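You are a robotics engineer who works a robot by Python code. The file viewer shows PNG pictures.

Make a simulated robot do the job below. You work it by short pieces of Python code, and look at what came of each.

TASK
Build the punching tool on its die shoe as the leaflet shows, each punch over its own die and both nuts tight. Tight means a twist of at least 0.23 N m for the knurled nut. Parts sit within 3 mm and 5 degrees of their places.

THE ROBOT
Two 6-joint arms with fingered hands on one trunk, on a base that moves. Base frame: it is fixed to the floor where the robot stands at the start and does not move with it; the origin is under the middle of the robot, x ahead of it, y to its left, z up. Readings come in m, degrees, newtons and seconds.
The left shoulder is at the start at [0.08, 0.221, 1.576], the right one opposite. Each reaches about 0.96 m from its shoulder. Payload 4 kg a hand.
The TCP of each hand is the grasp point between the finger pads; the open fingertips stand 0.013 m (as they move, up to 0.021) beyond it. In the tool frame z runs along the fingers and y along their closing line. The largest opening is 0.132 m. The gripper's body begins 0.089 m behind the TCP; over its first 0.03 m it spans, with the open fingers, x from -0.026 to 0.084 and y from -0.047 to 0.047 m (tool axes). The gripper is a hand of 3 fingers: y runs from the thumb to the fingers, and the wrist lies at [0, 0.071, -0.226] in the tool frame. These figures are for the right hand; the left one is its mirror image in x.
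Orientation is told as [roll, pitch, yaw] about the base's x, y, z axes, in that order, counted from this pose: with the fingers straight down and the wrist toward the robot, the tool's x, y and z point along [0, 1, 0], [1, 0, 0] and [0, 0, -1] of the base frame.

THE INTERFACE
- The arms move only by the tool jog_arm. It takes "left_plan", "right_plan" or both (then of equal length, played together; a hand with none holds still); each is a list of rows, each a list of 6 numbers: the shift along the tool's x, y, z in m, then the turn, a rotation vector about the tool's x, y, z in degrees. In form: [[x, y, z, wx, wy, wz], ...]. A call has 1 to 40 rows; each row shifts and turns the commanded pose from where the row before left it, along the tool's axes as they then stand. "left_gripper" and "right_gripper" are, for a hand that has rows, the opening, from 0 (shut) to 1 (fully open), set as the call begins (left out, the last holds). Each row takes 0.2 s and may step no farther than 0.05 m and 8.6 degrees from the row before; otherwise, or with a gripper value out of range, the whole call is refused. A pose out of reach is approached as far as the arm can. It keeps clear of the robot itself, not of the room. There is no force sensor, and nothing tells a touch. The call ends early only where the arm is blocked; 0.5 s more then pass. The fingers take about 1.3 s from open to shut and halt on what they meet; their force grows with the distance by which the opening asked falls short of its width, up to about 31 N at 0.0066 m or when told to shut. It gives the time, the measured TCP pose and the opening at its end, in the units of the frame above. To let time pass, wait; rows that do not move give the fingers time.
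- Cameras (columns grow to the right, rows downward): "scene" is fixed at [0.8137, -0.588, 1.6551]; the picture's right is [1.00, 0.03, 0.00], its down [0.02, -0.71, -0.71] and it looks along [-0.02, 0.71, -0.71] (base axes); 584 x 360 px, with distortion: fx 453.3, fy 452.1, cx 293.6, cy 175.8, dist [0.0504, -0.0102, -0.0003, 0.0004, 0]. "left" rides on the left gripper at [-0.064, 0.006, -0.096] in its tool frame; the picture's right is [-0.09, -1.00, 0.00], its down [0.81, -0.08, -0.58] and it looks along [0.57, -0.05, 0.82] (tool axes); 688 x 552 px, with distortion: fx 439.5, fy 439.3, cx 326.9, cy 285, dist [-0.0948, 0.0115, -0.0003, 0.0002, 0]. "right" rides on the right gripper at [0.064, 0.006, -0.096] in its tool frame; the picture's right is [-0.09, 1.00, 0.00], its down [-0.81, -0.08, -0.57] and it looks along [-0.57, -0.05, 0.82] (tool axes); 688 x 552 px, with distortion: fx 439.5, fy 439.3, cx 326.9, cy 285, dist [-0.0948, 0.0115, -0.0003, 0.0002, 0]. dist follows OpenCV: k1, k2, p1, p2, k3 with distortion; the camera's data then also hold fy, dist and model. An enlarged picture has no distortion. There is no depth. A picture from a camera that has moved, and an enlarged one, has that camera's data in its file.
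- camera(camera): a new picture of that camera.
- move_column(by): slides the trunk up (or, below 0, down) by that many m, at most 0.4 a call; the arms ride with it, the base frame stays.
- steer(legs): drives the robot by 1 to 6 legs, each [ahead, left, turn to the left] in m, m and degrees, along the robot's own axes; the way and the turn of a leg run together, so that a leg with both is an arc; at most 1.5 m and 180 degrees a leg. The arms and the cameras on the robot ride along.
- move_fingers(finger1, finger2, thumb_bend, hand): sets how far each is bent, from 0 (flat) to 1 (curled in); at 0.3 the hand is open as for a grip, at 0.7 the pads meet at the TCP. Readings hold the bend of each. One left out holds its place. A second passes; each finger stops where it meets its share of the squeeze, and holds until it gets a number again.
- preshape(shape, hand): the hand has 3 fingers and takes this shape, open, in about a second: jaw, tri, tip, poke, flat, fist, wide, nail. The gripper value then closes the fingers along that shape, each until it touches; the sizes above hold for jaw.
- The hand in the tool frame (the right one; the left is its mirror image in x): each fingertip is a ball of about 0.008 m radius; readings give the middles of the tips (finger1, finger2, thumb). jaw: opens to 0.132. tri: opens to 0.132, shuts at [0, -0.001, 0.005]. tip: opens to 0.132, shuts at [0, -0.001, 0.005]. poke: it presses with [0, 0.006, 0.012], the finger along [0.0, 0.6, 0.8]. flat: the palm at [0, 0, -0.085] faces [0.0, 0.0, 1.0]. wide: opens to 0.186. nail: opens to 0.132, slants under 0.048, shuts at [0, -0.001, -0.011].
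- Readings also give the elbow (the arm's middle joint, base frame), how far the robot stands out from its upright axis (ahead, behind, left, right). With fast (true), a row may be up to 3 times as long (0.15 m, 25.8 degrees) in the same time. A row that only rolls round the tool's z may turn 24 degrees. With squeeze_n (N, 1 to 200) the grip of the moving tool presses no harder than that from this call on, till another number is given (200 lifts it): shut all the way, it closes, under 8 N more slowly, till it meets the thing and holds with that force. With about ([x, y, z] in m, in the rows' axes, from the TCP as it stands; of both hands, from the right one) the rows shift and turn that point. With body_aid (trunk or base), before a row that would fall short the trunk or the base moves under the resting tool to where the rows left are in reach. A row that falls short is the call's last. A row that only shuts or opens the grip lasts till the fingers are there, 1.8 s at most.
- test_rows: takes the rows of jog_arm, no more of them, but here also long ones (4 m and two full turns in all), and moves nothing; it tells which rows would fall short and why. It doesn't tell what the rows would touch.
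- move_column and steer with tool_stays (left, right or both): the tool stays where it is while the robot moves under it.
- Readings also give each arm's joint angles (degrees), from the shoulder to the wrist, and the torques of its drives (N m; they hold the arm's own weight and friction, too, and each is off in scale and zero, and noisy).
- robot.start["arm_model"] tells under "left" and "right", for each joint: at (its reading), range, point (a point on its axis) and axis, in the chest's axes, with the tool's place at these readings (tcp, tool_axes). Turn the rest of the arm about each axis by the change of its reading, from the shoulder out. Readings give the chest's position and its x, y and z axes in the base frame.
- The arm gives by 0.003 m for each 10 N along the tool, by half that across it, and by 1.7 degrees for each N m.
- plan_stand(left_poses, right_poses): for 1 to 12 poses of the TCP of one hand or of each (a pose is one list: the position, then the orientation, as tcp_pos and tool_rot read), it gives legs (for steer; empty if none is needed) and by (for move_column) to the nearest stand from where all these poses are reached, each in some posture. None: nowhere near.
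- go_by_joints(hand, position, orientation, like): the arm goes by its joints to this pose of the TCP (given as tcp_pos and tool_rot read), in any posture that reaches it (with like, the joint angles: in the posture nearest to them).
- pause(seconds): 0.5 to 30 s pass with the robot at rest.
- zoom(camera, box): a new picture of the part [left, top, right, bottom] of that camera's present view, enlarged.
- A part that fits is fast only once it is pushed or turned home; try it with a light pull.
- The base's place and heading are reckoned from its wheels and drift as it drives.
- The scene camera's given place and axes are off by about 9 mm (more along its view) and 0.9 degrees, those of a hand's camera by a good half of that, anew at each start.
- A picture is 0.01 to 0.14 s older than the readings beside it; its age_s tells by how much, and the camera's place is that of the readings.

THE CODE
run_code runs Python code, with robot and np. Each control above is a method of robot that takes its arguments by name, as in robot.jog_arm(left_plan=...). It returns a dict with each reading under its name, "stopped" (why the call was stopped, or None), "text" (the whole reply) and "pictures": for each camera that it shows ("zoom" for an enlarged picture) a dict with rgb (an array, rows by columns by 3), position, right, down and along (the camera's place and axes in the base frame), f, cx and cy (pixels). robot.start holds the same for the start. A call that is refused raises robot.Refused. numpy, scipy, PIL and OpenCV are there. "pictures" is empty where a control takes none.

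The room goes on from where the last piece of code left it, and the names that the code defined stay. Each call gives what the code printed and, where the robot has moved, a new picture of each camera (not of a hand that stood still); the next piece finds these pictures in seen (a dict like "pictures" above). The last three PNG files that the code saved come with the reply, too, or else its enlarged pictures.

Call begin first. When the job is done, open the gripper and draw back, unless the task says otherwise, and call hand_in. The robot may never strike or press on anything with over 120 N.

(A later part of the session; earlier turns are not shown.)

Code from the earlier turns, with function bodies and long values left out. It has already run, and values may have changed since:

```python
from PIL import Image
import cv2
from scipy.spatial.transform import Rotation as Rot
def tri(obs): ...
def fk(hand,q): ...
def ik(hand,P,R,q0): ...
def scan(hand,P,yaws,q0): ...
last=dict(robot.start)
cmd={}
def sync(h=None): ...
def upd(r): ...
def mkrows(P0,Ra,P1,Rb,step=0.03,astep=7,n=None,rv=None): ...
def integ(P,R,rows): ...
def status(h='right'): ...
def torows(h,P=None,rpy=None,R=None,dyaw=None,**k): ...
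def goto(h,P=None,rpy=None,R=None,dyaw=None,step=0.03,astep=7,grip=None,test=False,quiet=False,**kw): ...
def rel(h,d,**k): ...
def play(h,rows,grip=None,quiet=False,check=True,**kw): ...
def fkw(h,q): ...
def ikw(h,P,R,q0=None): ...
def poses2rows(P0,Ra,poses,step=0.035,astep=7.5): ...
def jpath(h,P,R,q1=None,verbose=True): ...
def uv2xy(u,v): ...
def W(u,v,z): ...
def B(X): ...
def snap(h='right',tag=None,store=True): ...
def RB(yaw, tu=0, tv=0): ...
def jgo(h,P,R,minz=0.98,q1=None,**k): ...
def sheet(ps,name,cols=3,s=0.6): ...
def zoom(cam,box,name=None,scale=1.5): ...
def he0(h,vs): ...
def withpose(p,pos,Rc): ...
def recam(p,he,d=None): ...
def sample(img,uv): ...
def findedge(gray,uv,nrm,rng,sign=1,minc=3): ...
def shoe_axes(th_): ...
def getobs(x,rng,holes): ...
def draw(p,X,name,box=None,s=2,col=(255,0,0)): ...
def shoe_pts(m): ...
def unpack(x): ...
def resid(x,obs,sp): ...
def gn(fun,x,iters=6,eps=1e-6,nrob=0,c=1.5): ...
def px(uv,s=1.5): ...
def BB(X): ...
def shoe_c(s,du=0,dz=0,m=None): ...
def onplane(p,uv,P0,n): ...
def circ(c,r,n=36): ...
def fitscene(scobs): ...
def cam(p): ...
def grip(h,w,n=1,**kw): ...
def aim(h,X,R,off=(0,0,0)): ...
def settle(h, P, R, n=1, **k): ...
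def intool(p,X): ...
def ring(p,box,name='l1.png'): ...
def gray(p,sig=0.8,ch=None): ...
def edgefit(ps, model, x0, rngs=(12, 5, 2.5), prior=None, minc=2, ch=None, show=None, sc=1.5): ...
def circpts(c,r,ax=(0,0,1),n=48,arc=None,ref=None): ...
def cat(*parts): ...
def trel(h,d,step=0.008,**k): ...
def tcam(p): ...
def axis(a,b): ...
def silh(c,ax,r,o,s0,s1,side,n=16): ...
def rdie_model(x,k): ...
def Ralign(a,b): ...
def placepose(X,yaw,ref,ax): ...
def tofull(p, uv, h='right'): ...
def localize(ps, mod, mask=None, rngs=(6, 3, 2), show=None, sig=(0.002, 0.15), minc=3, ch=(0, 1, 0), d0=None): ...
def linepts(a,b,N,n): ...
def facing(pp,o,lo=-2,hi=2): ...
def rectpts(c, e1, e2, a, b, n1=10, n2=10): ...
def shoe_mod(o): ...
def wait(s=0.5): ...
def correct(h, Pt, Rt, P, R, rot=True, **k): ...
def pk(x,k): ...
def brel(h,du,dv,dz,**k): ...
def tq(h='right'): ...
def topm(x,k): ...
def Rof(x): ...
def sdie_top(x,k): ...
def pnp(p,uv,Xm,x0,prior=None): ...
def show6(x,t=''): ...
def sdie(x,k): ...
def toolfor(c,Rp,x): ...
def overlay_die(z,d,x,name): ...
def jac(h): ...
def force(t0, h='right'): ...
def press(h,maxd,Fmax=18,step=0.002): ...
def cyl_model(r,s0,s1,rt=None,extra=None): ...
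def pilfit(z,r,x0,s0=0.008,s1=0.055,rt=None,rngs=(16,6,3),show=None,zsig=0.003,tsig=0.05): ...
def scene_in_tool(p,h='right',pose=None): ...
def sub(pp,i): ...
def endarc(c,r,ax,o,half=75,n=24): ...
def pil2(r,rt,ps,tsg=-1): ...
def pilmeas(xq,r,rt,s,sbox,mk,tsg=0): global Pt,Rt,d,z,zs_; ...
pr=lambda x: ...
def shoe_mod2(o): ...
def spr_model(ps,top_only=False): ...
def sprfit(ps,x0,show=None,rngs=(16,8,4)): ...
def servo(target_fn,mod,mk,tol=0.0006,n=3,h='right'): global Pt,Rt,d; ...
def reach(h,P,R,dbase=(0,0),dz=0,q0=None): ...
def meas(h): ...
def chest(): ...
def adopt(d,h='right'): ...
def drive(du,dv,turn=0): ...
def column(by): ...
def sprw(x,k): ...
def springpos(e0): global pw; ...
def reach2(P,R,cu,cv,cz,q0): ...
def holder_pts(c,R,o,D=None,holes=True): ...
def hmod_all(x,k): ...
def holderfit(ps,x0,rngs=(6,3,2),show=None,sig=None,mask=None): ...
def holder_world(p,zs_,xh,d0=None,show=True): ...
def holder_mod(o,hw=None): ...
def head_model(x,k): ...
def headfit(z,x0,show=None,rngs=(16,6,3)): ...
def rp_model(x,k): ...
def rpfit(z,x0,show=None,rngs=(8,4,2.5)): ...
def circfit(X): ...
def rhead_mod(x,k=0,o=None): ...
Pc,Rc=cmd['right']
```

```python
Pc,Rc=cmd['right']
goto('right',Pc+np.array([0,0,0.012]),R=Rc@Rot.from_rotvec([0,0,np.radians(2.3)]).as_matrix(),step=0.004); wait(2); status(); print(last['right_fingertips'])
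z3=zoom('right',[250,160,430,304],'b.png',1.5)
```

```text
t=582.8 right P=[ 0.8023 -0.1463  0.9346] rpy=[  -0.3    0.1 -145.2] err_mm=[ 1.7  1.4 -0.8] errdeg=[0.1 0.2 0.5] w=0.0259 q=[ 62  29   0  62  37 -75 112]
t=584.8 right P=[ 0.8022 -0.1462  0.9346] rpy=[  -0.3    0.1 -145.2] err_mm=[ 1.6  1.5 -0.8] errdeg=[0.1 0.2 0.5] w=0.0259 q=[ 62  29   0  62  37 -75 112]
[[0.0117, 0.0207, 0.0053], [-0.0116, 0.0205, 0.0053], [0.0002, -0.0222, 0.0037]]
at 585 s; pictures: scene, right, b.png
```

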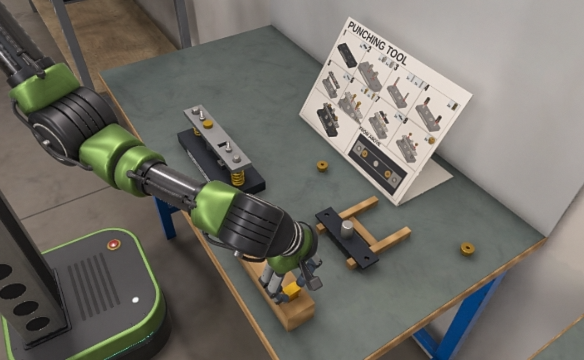

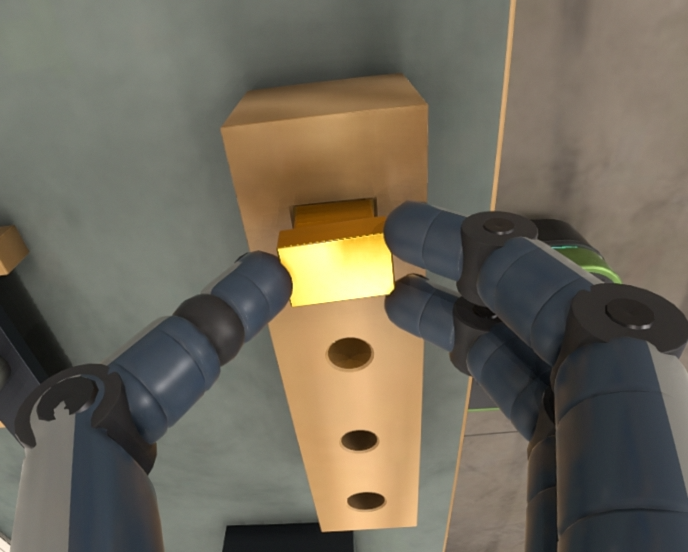

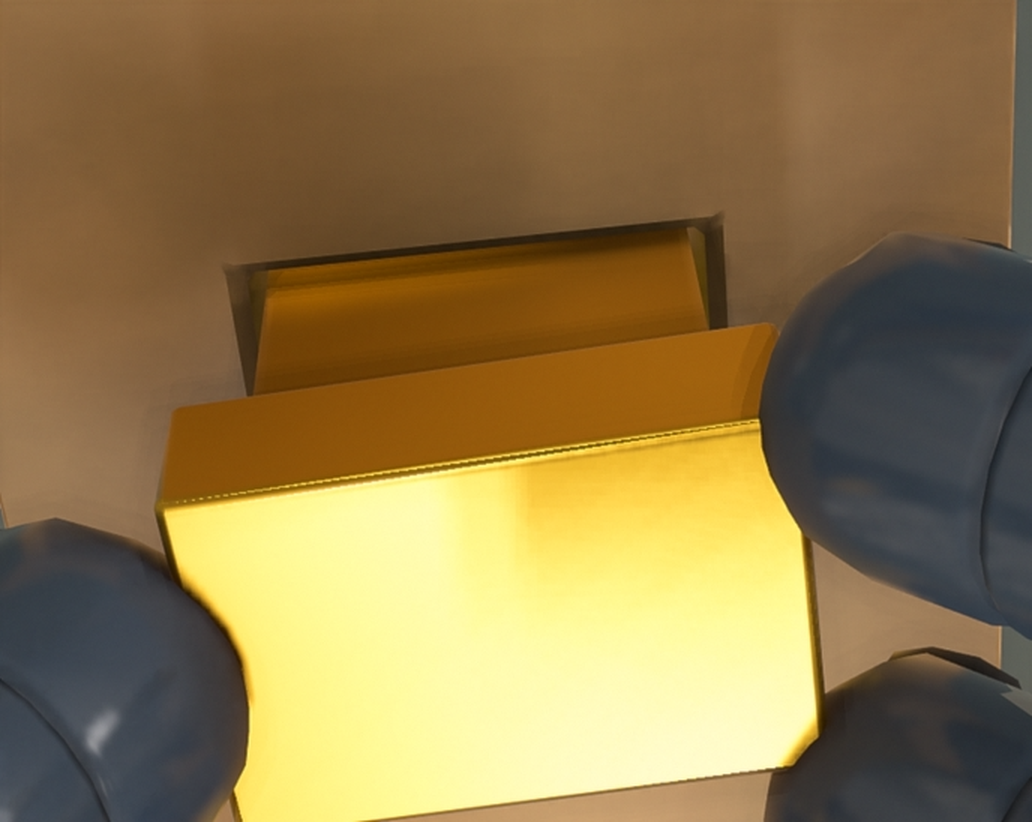

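```python
rel('right',[0,0,0.034],step=0.006,quiet=True); wait(2); status(); print(last['right_fingertips'])
z3=zoom('right',[245,170,425,314],'b.png',1.5)
sc=zoom('scene',[250,255,330,315],'a.png',1.5)
```

```text
t=588.5 right P=[ 0.8017 -0.1458  0.968 ] rpy=[  -0.3    0.1 -145.2] err_mm=[ 1.1  1.9 -1.4] errdeg=[0.1 0.2 0.5] w=0.0001 q=[ 62  29   0  68  36 -80 115]
[[0.0129, 0.0042, 0.0038], [-0.0117, 0.0035, 0.0052], [0.0004, -0.003, 0.0033]]
at 588 s; pictures: scene, right, b.png, a.png
```

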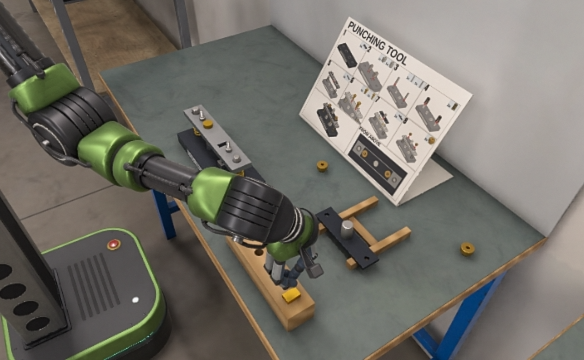

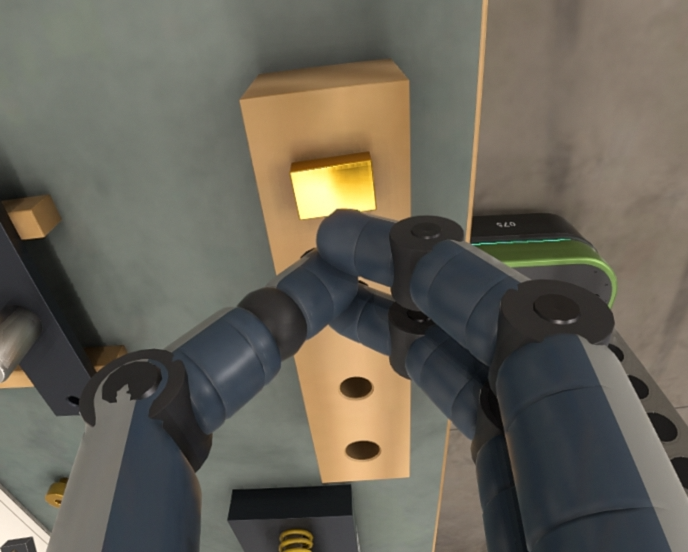

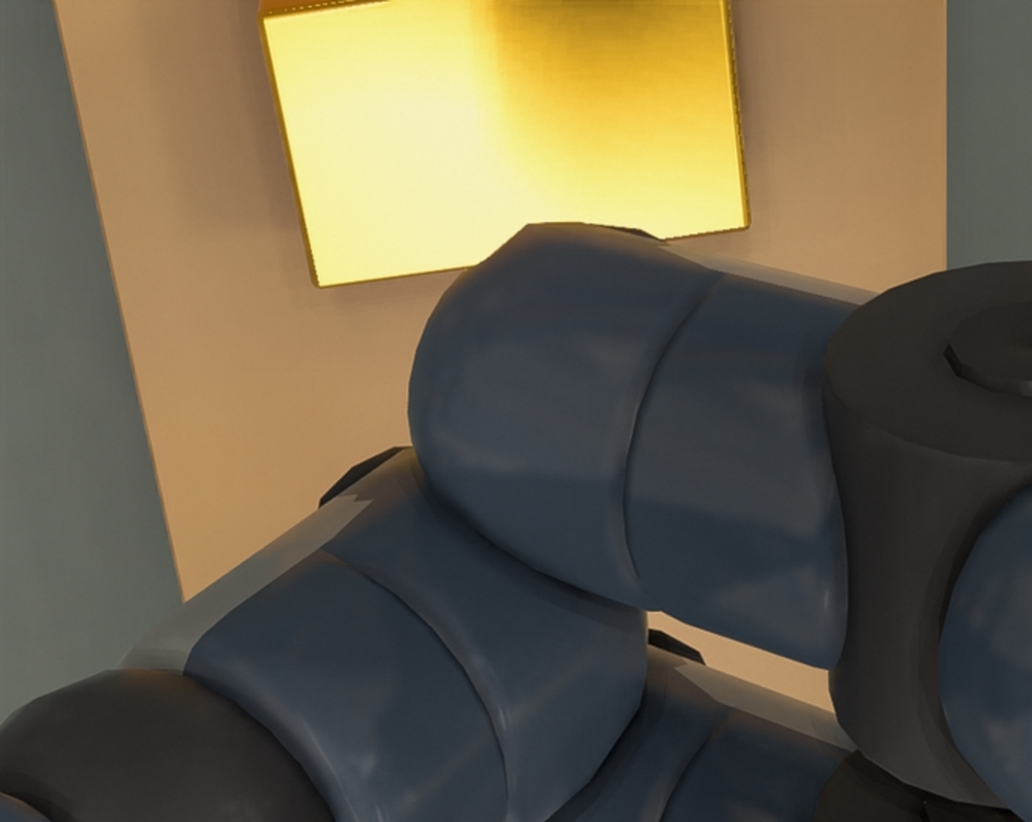

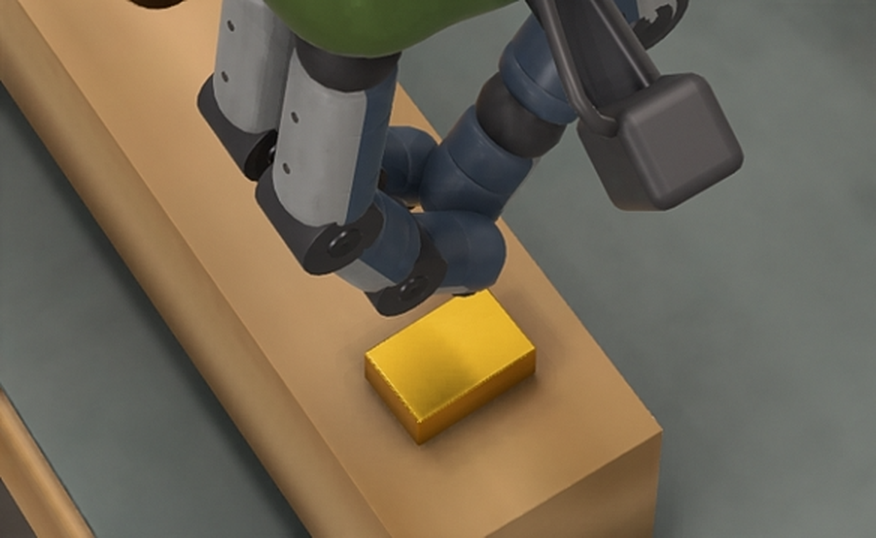

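```python
rel('right',[0,0,0.02],quiet=True)
ims=[]
for sh in ('tip','tri','nail'):
    r=upd(robot.preshape(shape=sh,hand='right'))
    for w in (0.040,0.028):
        print(sh,w,end=' '); grip('right',w,n=5,squeeze_n=200); wait(0.5); print('    ',last['right_fingertips'])
    ims.append(snap(store=False)['rgb']); ims.append(cv2.resize(zoom('scene',[250,225,340,297])['rgb'],(688,552)))
sheet(ims,'a.png',cols=2,s=0.8)
```

```text
tip 0.04 w 0.0397 bend [0.58, 0.58, 0.58] tips [[0.0123, 0.0267, 0.0045], [-0.0123, 0.0278, 0.0048], [-0.0006, -0.0289, 0.0045]]
     [[0.0123, 0.0267, 0.0045], [-0.0123, 0.0278, 0.0048], [-0.0006, -0.0289, 0.0045]]
tip 0.028 w 0.027 bend [0.62, 0.62, 0.62] tips [[0.012, 0.021, 0.0046], [-0.0123, 0.0217, 0.0051], [-0.0009, -0.023, 0.0047]]
     [[0.012, 0.021, 0.0046], [-0.0123, 0.0217, 0.0051], [-0.0009, -0.023, 0.0047]]
tri 0.04 w 0.0397 bend [0.58, 0.58, 0.58] tips [[0.0122, 0.0285, 0.0054], [-0.012, 0.0282, 0.0056], [-0.0002, -0.0291, 0.0049]]
     [[0.0122, 0.0285, 0.0054], [-0.012, 0.0282, 0.0056], [-0.0002, -0.0291, 0.0049]]
tri 0.028 w 0.0276 bend [0.62, 0.61, 0.61] tips [[0.0123, 0.0221, 0.0048], [-0.0122, 0.0219, 0.0055], [-0.0001, -0.023, 0.0047]]
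     [[0.0123, 0.0221, 0.0048], [-0.0122, 0.0219, 0.0055], [-0.0001, -0.023, 0.0047]]
nail 0.04 w 0.0398 bend [0.62, 0.62, 0.48] tips [[0.0123, 0.0281, -0.0108], [-0.0113, 0.0285, -0.0096], [0.0001, -0.0289, -0.0121]]
     [[0.0123, 0.0281, -0.0108], [-0.0113, 0.0285, -0.0096], [0.0001, -0.0289, -0.0121]]
nail 0.028 w 0.0283 bend [0.67, 0.67, 0.48] tips [[0.0115, 0.0218, -0.0112], [-0.0118, 0.0224, -0.011], [0.0, -0.0233, -0.0123]]
     [[0.0115, 0.0218, -0.0112], [-0.0118, 0.0224, -0.011], [0.0, -0.0233, -0.0123]]
at 608 s; pictures: scene, right, a.png
```

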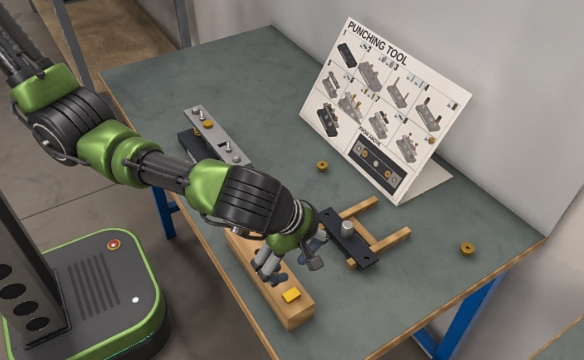

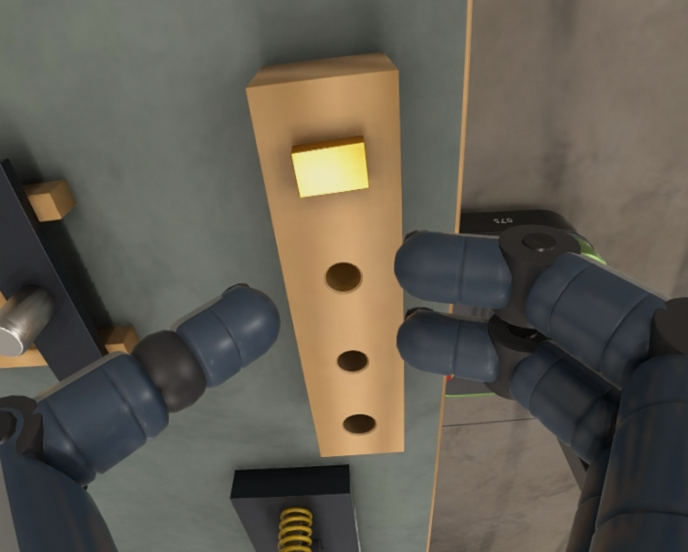

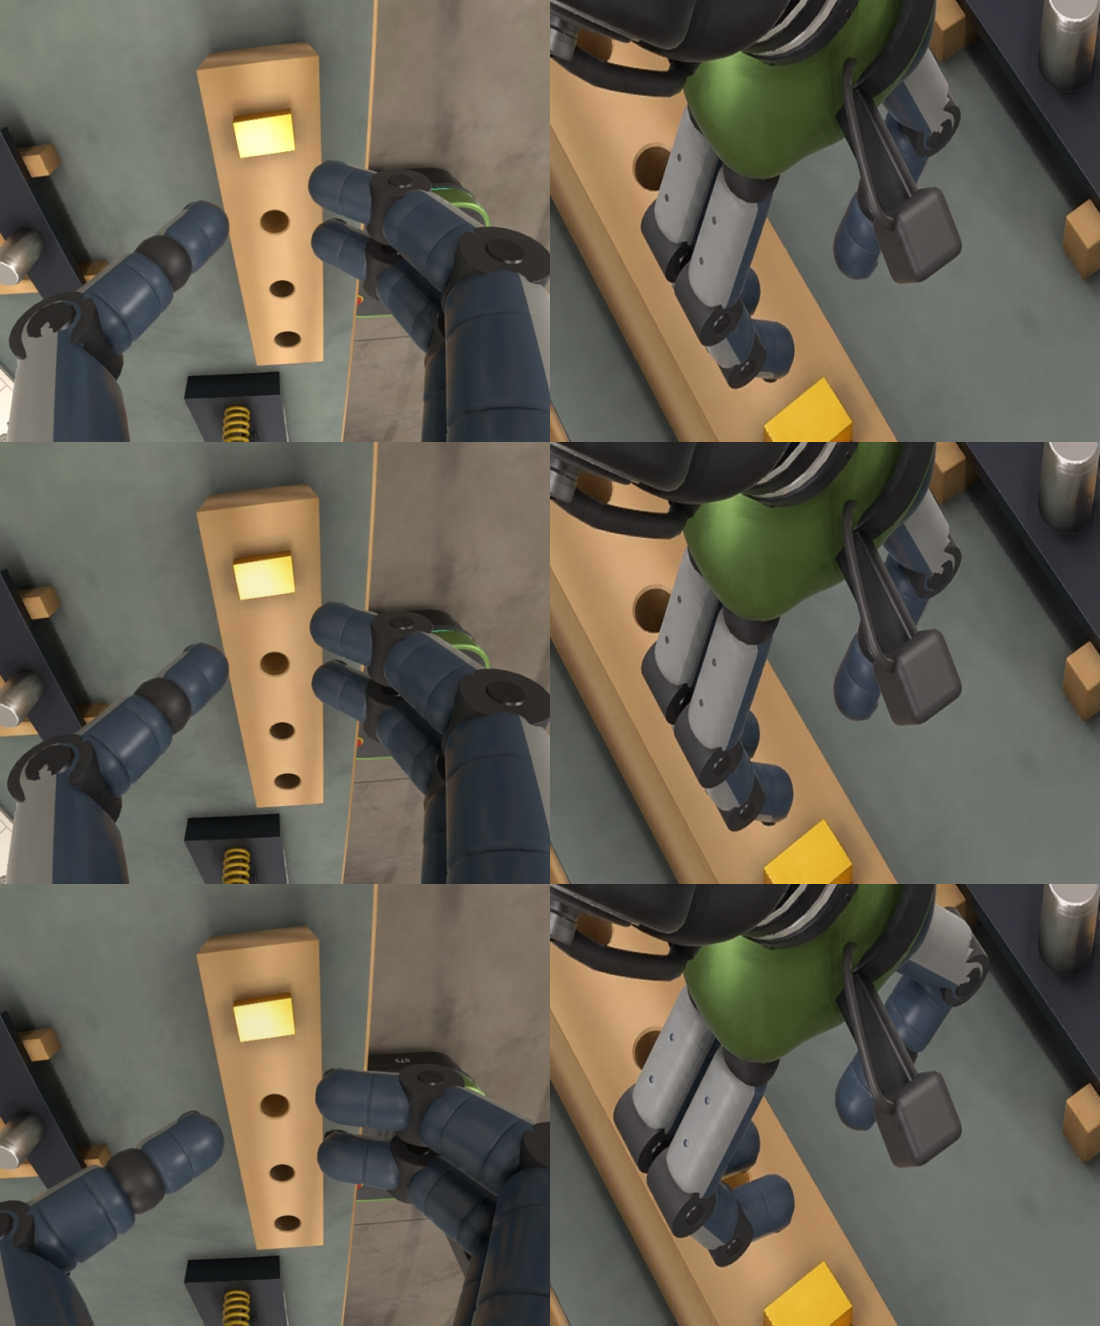

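```python
za=zoom('right',[190,250,305,345]); zb=zoom('right',[380,205,495,300])
sc=zoom('scene',[255,255,325,300])
sheet([za['rgb'],zb['rgb']],'a.png',cols=2,s=1)
Image.fromarray(sc['rgb']).resize((1168,int(1168*sc['rgb'].shape[0]/sc['rgb'].shape[1])),Image.LANCZOS).save('b.png')
print(last['text'] if 'text' in last else last.keys())
```

```text
taken
at 608 s; pictures: a.png, b.png
```

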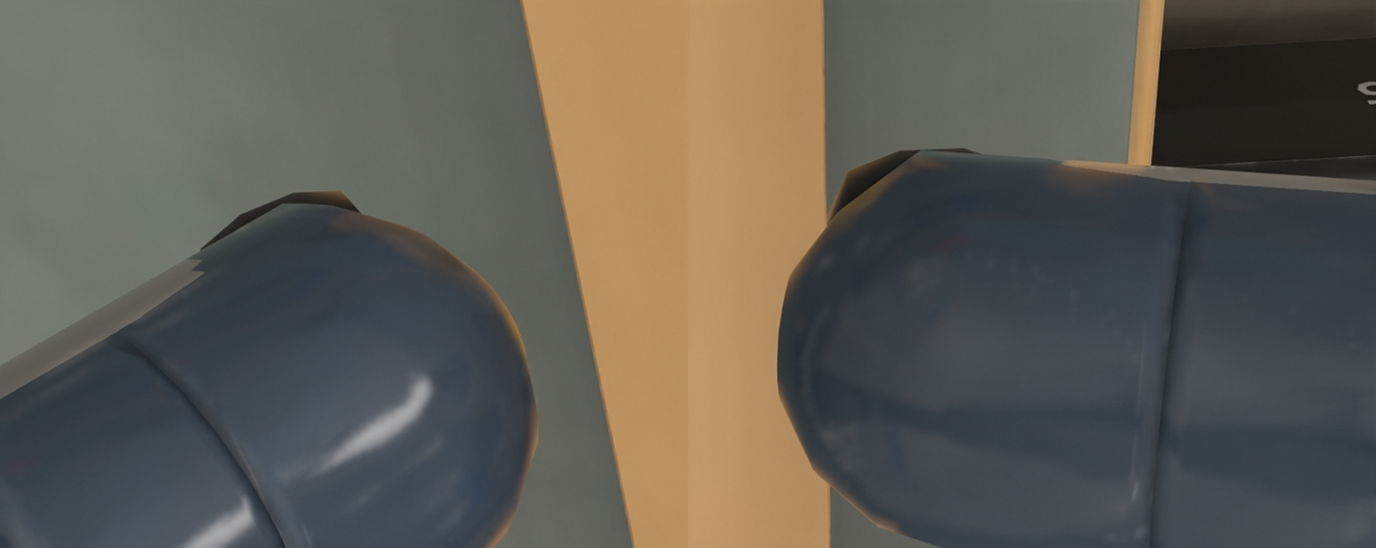

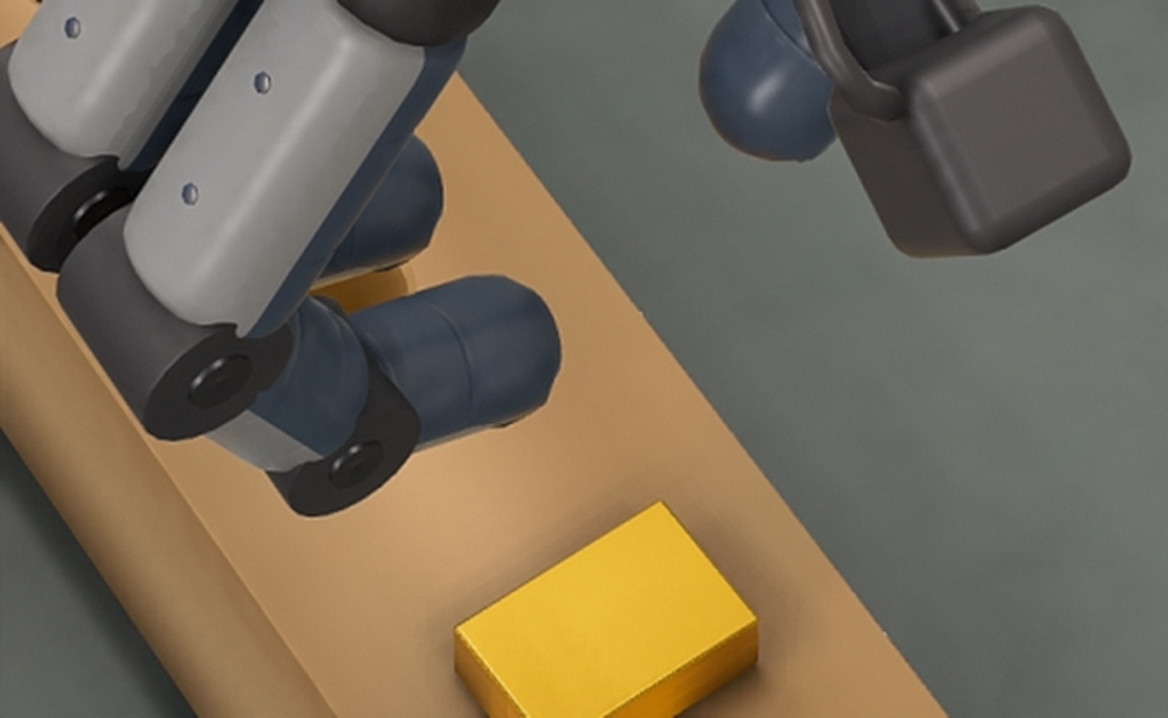

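```python
upd(robot.preshape(shape='jaw',hand='right')); grip('right',0.040,n=6); 
Pc,Rc=cmd['right']
goto('right',np.r_[Pc[:2],0.9215],step=0.015); wait(0.6); status(); print(last['right_fingertips'])
z2=zoom('right',[250,175,430,319],'a.png',1.5)
def hq_mod(x,k=0):
    R=Rof(x); e1,e2,e3=R.T; c=x[:3]
    a=0.0099; b=0.0149
    parts=[linepts(c-e1*a-e2*b*.8,c-e1*a+e2*b*.7,-e1,20)+(-1,),linepts(c+e1*a-e2*b*.9,c+e1*a+e2*b*.7,e1,20)+(-1,),
           linepts(c+e1*.01+e3*.0097-e2*b*.9,c+e1*.01+e3*.0097+e2*b*.7,e1,20)+(-1,),
           linepts(c+e1*a*.9-e2*b,c-e1*a*.9-e2*b,-e2,20)+(-1,),linepts(c+e1*a*.9+e2*b,c-e1*a*.9+e2*b,e2,20)+(-1,)]
    return cat(*parts)
def hqfit(z,x0,show=None,rngs=(30,12,5,3),lev=0.03):
    x0=np.array(x0,float)
    x=edgefit([tcam(z)],hq_mod,x0,rngs=rngs,prior=lambda x:(x-x0)/np.array([.01,.01,.01,lev,lev,.2]),ch=(0.6,0.6,-0.2),minc=2,show=show); show6(x); return x
xq=hqfit(z2,[0,0,0.010,0,0,-0.03],show='b.png')
```

```text
w 0.0402 bend [0.58, 0.58, 0.57] tips [[0.0118, 0.0278, 0.0045], [-0.0118, 0.0283, 0.0052], [-0.0004, -0.0287, 0.0038]]
t=613.3 right P=[ 0.8019 -0.1458  0.9209] rpy=[  -0.3    0.1 -145.2] err_mm=[ 1.3  1.9 -0.6] errdeg=[0.1 0.2 0.5] w=0.0402 q=[ 62  29   0  60  38 -73 110]
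t=613.9 right P=[ 0.802  -0.1456  0.9208] rpy=[  -0.3    0.1 -145.2] err_mm=[ 1.4  2.1 -0.7] errdeg=[0.1 0.2 0.5] w=0.0402 q=[ 62  29   0  60  38 -73 110]
[[0.0118, 0.0278, 0.0045], [-0.0118, 0.0283, 0.0052], [-0.0004, -0.0287, 0.0038]]
  fit n=100 med=0.48px inl=0.94
 [-0.09  0.09 12.95] [-0.01  0.84 -3.17] []
at 614 s; pictures: scene, right, a.png, b.png
```

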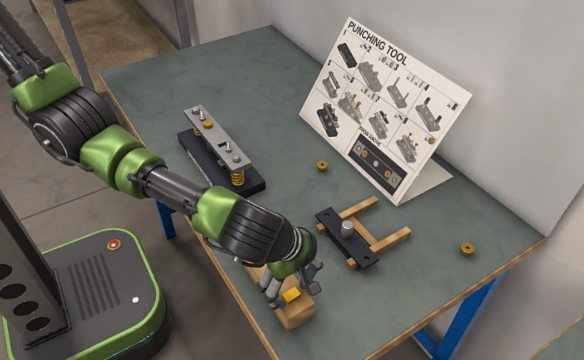

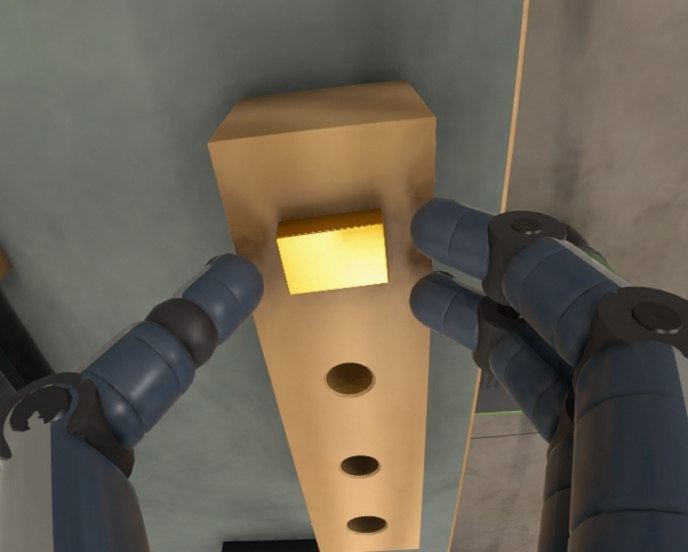

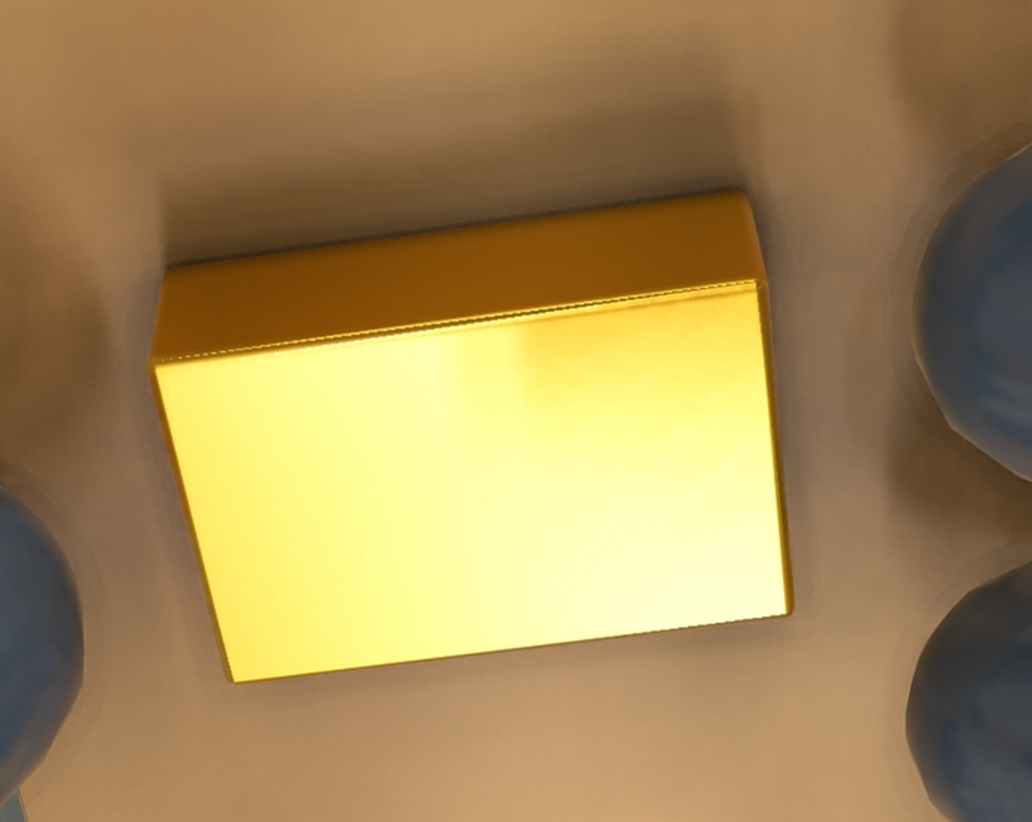

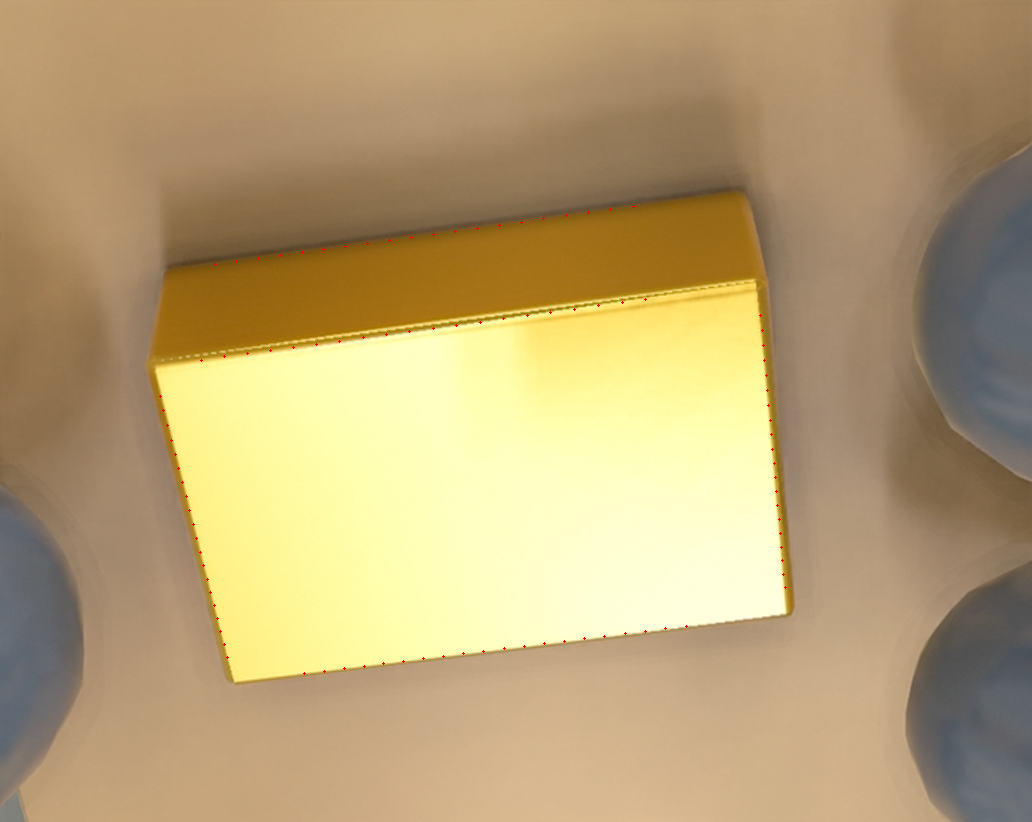

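```python
def hq_mod(x,k=0):
    R=Rof(x); e1,e2,e3=R.T; c=x[:3]
    a=0.0098; b=0.01467
    parts=[linepts(c-e1*a-e2*b*.8,c-e1*a+e2*b*.7,-e1,20)+(-1,),linepts(c+e1*a-e2*b*.9,c+e1*a+e2*b*.7,e1,20)+(-1,),
           linepts(c+e1*.01+e3*.0097-e2*b*.9,c+e1*.01+e3*.0097+e2*b*.7,e1,20)+(-1,),
           linepts(c+e1*a*.9-e2*b,c+e1*a*.5-e2*b,-e2,8)+(-1,),linepts(c-e1*a*.7-e2*b,c-e1*a*.95-e2*b,-e2,4)+(-1,),linepts(c+e1*a*.1+e2*b,c-e1*a*.6+e2*b,e2,14)+(-1,)]
    return cat(*parts)
xq=hqfit(z2,xq,rngs=(5,3))
Pc,Rc=cmd['right']
goto('right',Pc+np.array([0,0,-0.003]),R=Rc@Rot.from_rotvec(np.radians([-0.8,0,-2.8])).as_matrix(),quiet=True); wait(0.5)
grip('right',0.036,n=3)
press('right',0.002,Fmax=3,step=0.001); wait(0.5)
z2=zoom('right',[250,190,430,334]); xq=hqfit(z2,[0,0,0.005,0,0,0],show='a.png'); status(); print(last['right_fingertips'])
```

```text
fit n=86 med=0.28px inl=1.00
 [ 0.67  0.18 11.68] [ 0.24  0.78 -3.05] []
w 0.034 bend [0.59, 0.59, 0.6] tips [[0.012, 0.0264, 0.0064], [-0.012, 0.0255, 0.0048], [-0.0003, -0.0276, 0.0041]]
  d=1 z=0.9180 ez=0.5 F=[-0.5  0.4  0.8]
  d=2 z=0.9149 ez=-1.6 F=[ 0.   0.3 -0.2]
  fit n=86 med=0.32px inl=1.00
 [0.6  0.81 6.05] [ 0.34  0.99 -0.72] []
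t=617.5 right P=[ 0.8016 -0.1464  0.9149] rpy=[  -0.6   -0.3 -142.7] err_mm=[ 1.   1.3 -1.6] errdeg=[0.6 0.1 0.2] w=0.0347 q=[ 62  31   0  57  38 -74 107]
[[0.0121, 0.0263, 0.0047], [-0.0121, 0.0256, 0.0056], [-0.0003, -0.0276, 0.0041]]
at 618 s; pictures: scene, right, a.png
```

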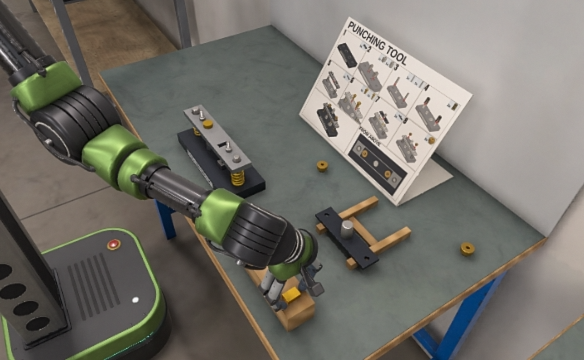

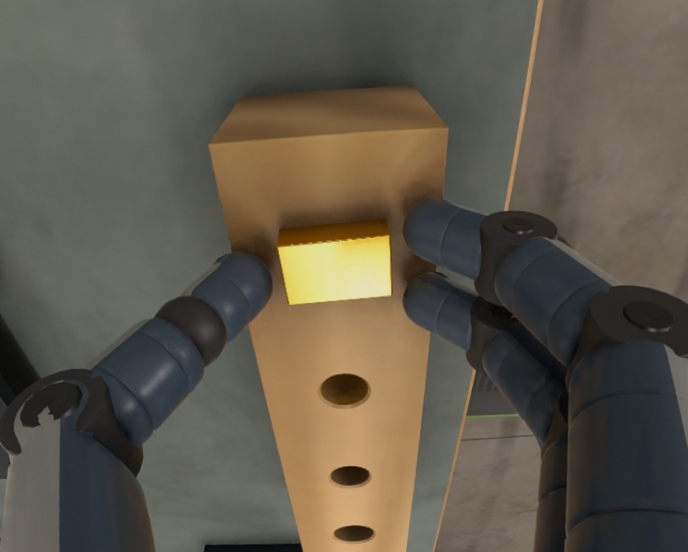

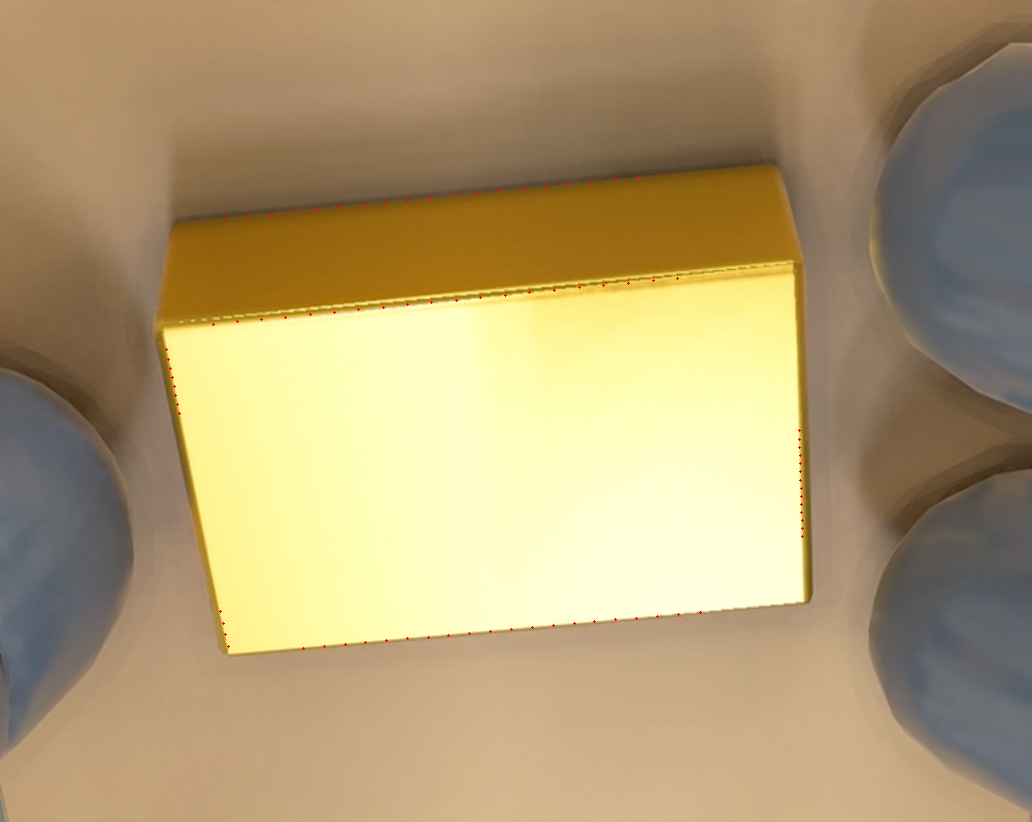

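```python
grip('right',0,squeeze_n=3); wait(1.0); print(last['right_fingertips'])
z2=zoom('right',[250,190,430,334]); xq=hqfit(z2,xq,rngs=(15,6,3))
press('right',0.009,Fmax=15,step=0.0015); wait(0.5); print(last['right_fingertips'])
z2=zoom('right',[250,190,430,334]); xq=hqfit(z2,xq,rngs=(20,8,3),show='a.png'); status()
```

```text
w 0.0246 bend [0.62, 0.62, 0.63] tips [[0.012, 0.0219, 0.0063], [-0.0114, 0.0215, 0.0052], [-0.0005, -0.0225, 0.0046]]
[[0.012, 0.0219, 0.0063], [-0.0114, 0.0215, 0.0052], [-0.0005, -0.0225, 0.0046]]
  fit n=86 med=0.33px inl=1.00
 [0.76 0.86 6.32] [ 0.33  0.99 -0.79] []
  d=2 z=0.9151 ez=0.1 F=[-0.5 -0.2  2.2]
  d=3 z=0.9149 ez=1.4 F=[-0.5  1.7  6.2]
  d=5 z=0.9148 ez=2.8 F=[0. 2. 7.]
  d=6 z=0.9147 ez=4.2 F=[ 0.3  1.7 10.3]
  d=8 z=0.9147 ez=5.7 F=[-1.   2.6 13.7]
  d=9 z=0.9148 ez=7.3 F=[-1.8  3.1 15.7]
[[0.012, 0.0219, 0.0063], [-0.0114, 0.0215, 0.0052], [0.0007, -0.0212, 0.0031]]
  fit n=86 med=0.37px inl=1.00
 [0.72 1.43 5.77] [ 0.25  0.35 -0.84] []
t=623.0 right P=[ 0.8017 -0.1445  0.9148] rpy=[   0.    -0.3 -142.9] err_mm=[1.1 3.2 7.3] errdeg=[ 0.1 -0.3 -0. ] w=0.0244 q=[ 62  31   0  56  38 -73 107]
at 623 s; pictures: scene, right, a.png
```

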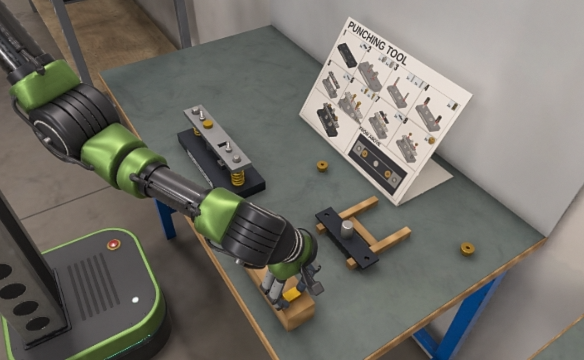

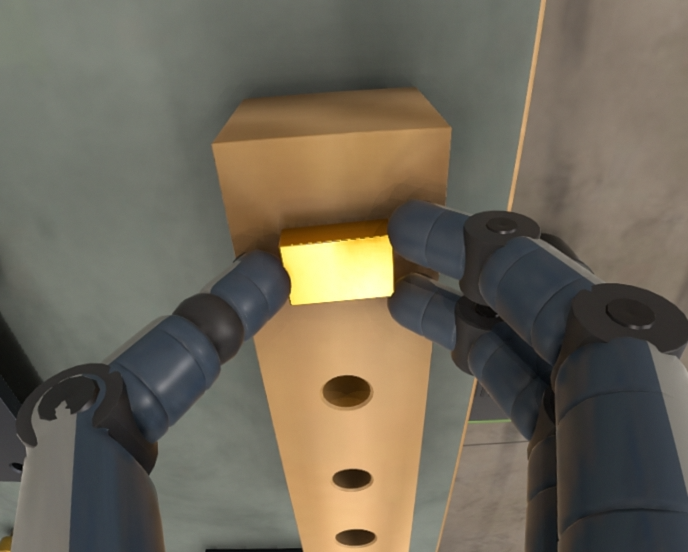

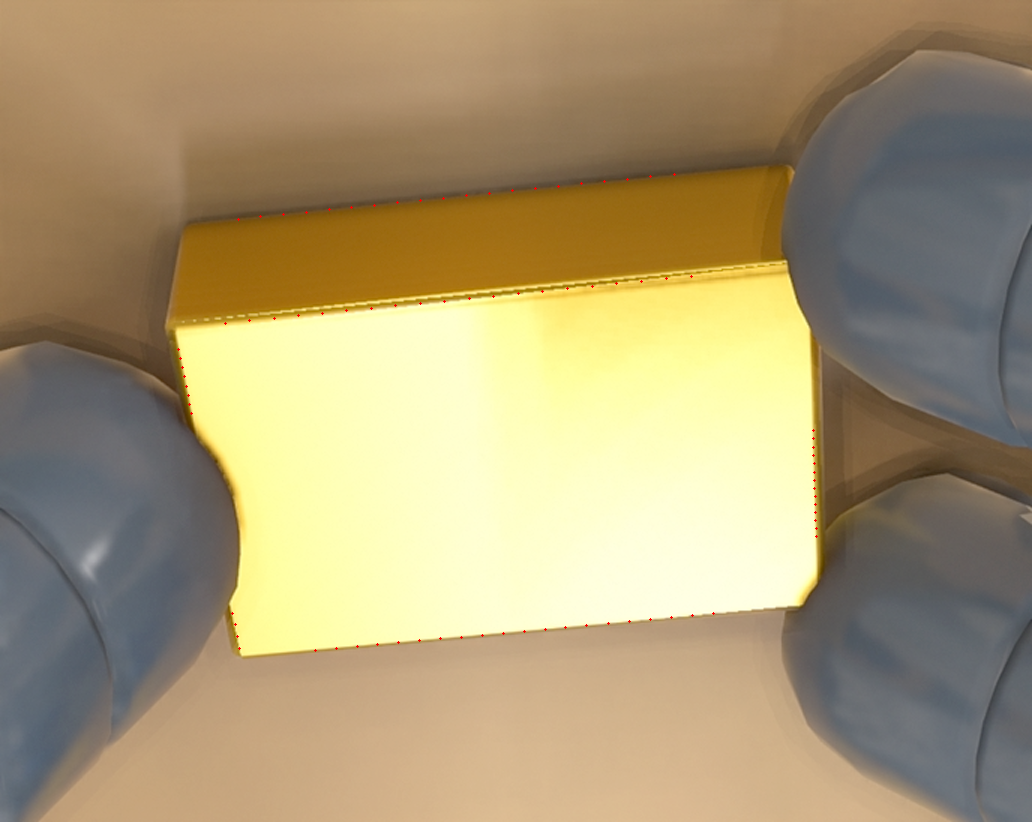

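```python
rel('right',[0,0,0.004],quiet=True)
sc=zoom('scene',[268,275,316,311])
im=cv2.resize(sc['rgb'],(1100,int(1100*sc['rgb'].shape[0]/sc['rgb'].shape[1])),interpolation=cv2.INTER_CUBIC); Image.fromarray((255*(im/255.)**0.7).astype(np.uint8)).save('b.png')
za=zoom('right',[220,235,335,327]); zb=zoom('right',[355,190,470,282])
sheet([za['rgb'],zb['rgb']],'a.png',cols=2,s=1); status()
```

```text
t=623.5 right P=[ 0.8016 -0.1446  0.9149] rpy=[   0.    -0.3 -142.9] err_mm=[1.  3.1 3.4] errdeg=[ 0.1 -0.3 -0. ] w=0.0245 q=[ 62  30   0  57  38 -73 107]
at 624 s; pictures: scene, b.png, a.png
```

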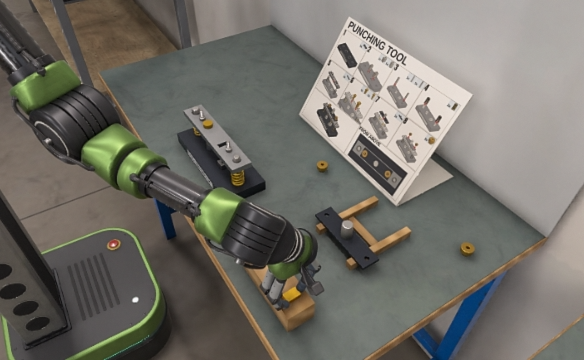

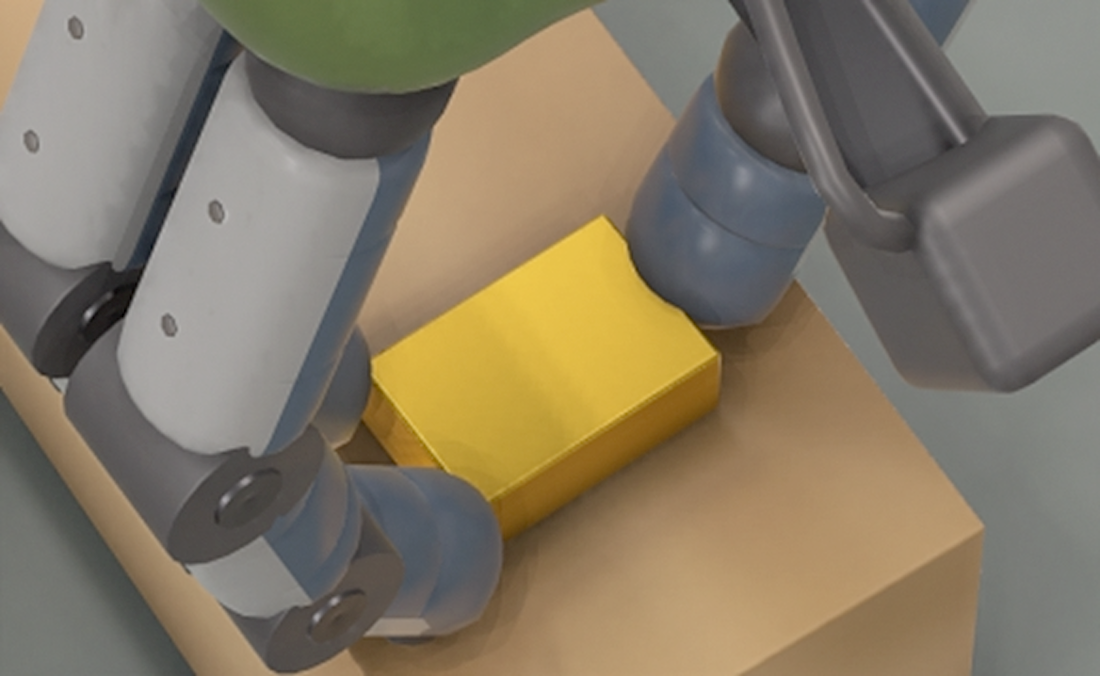

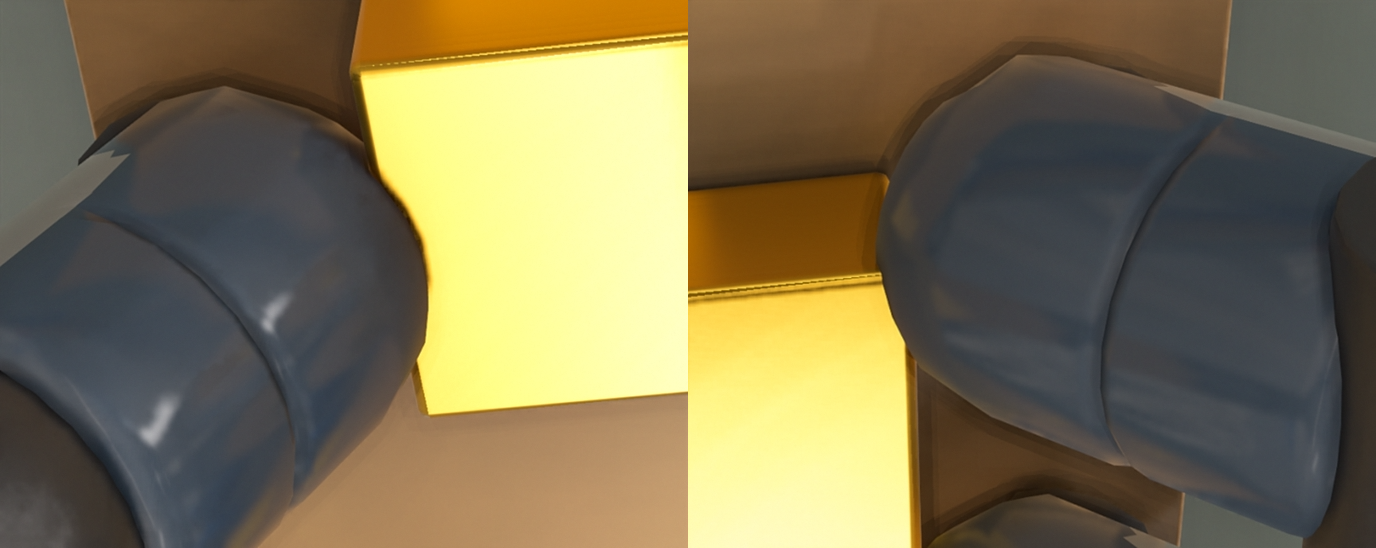

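```python
grip('right',0,squeeze_n=7); wait(0.5)
def hq(show=None,rngs=(10,5,3)):
    global xq
    z=zoom('right',[250,185,430,329]); xq=hqfit(z,xq,rngs=rngs,show=show,lev=0.1); print('     t',last['time'] if 'time' in last else '',last['right_grip_width'],last['right_fingertips'],'z',meas('right')[0][2].round(4)); return z
hq()
rel('right',[0,0,0.010],step=0.003,quiet=True); hq()
for i in range(6):
    wait(2.5); hq('a.png' if i==5 else None)
```

```text
w 0.0257 bend [0.62, 0.62, 0.62] tips [[0.0123, 0.0217, 0.0057], [-0.0125, 0.0199, 0.005], [0.0, -0.0217, 0.0041]]
  fit n=86 med=0.26px inl=0.98
 [0.63 0.81 5.7 ] [-0.14  0.34 -1.28] []
     t 624.7 0.0252 [[0.0123, 0.0217, 0.0057], [-0.0125, 0.0199, 0.005], [-0.0001, -0.0209, 0.0041]] z 0.9146
  fit n=86 med=0.24px inl=0.99
 [0.88 0.87 6.13] [-0.06  0.01 -1.47] []
     t 625.9 0.0241 [[0.0126, 0.0208, 0.0062], [-0.0125, 0.0199, 0.005], [-0.0001, -0.0209, 0.0041]] z 0.9193
  fit n=86 med=0.24px inl=0.99
 [0.88 0.9  6.14] [-0.16 -0.21 -1.53] []
     t 628.4 0.024 [[0.0126, 0.0208, 0.0062], [-0.0125, 0.0199, 0.005], [-0.0001, -0.0209, 0.0041]] z 0.9194
  fit n=86 med=0.24px inl=0.98
 [0.87 0.89 6.15] [-0.14 -0.18 -1.52] []
     t 630.9 0.024 [[0.0126, 0.0208, 0.0062], [-0.0125, 0.0199, 0.005], [-0.0001, -0.0209, 0.0041]] z 0.9194
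  fit n=86 med=0.21px inl=0.97
 [0.9  0.9  6.11] [-0.18 -0.16 -1.52] []
     t 633.4 0.024 [[0.0126, 0.0208, 0.0062], [-0.0125, 0.0199, 0.005], [-0.0001, -0.0209, 0.0041]] z 0.9193
  fit n=86 med=0.24px inl=0.98
 [0.9  0.9  6.12] [-0.2  -0.19 -1.54] []
     t 635.9 0.024 [[0.0126, 0.0208, 0.0062], [-0.0125, 0.0199, 0.005], [-0.0001, -0.0209, 0.0041]] z 0.9193
  fit n=86 med=0.22px inl=1.00
 [0.83 1.24 6.17] [ 0.88  0.49 -1.7 ] []
     t 638.4 0.0237 [[0.0126, 0.0208, 0.0062], [-0.0115, 0.0208, 0.006], [-0.0001, -0.0209, 0.0041]] z 0.9194
  fit n=86 med=0.20px inl=0.99
 [0.84 1.25 6.18] [ 0.88  0.39 -1.72] []
     t 640.9 0.0237 [[0.0126, 0.0208, 0.0062], [-0.0115, 0.0208, 0.006], [-0.0001, -0.0209, 0.0041]] z 0.9194
at 641 s; pictures: scene, right, a.png
```

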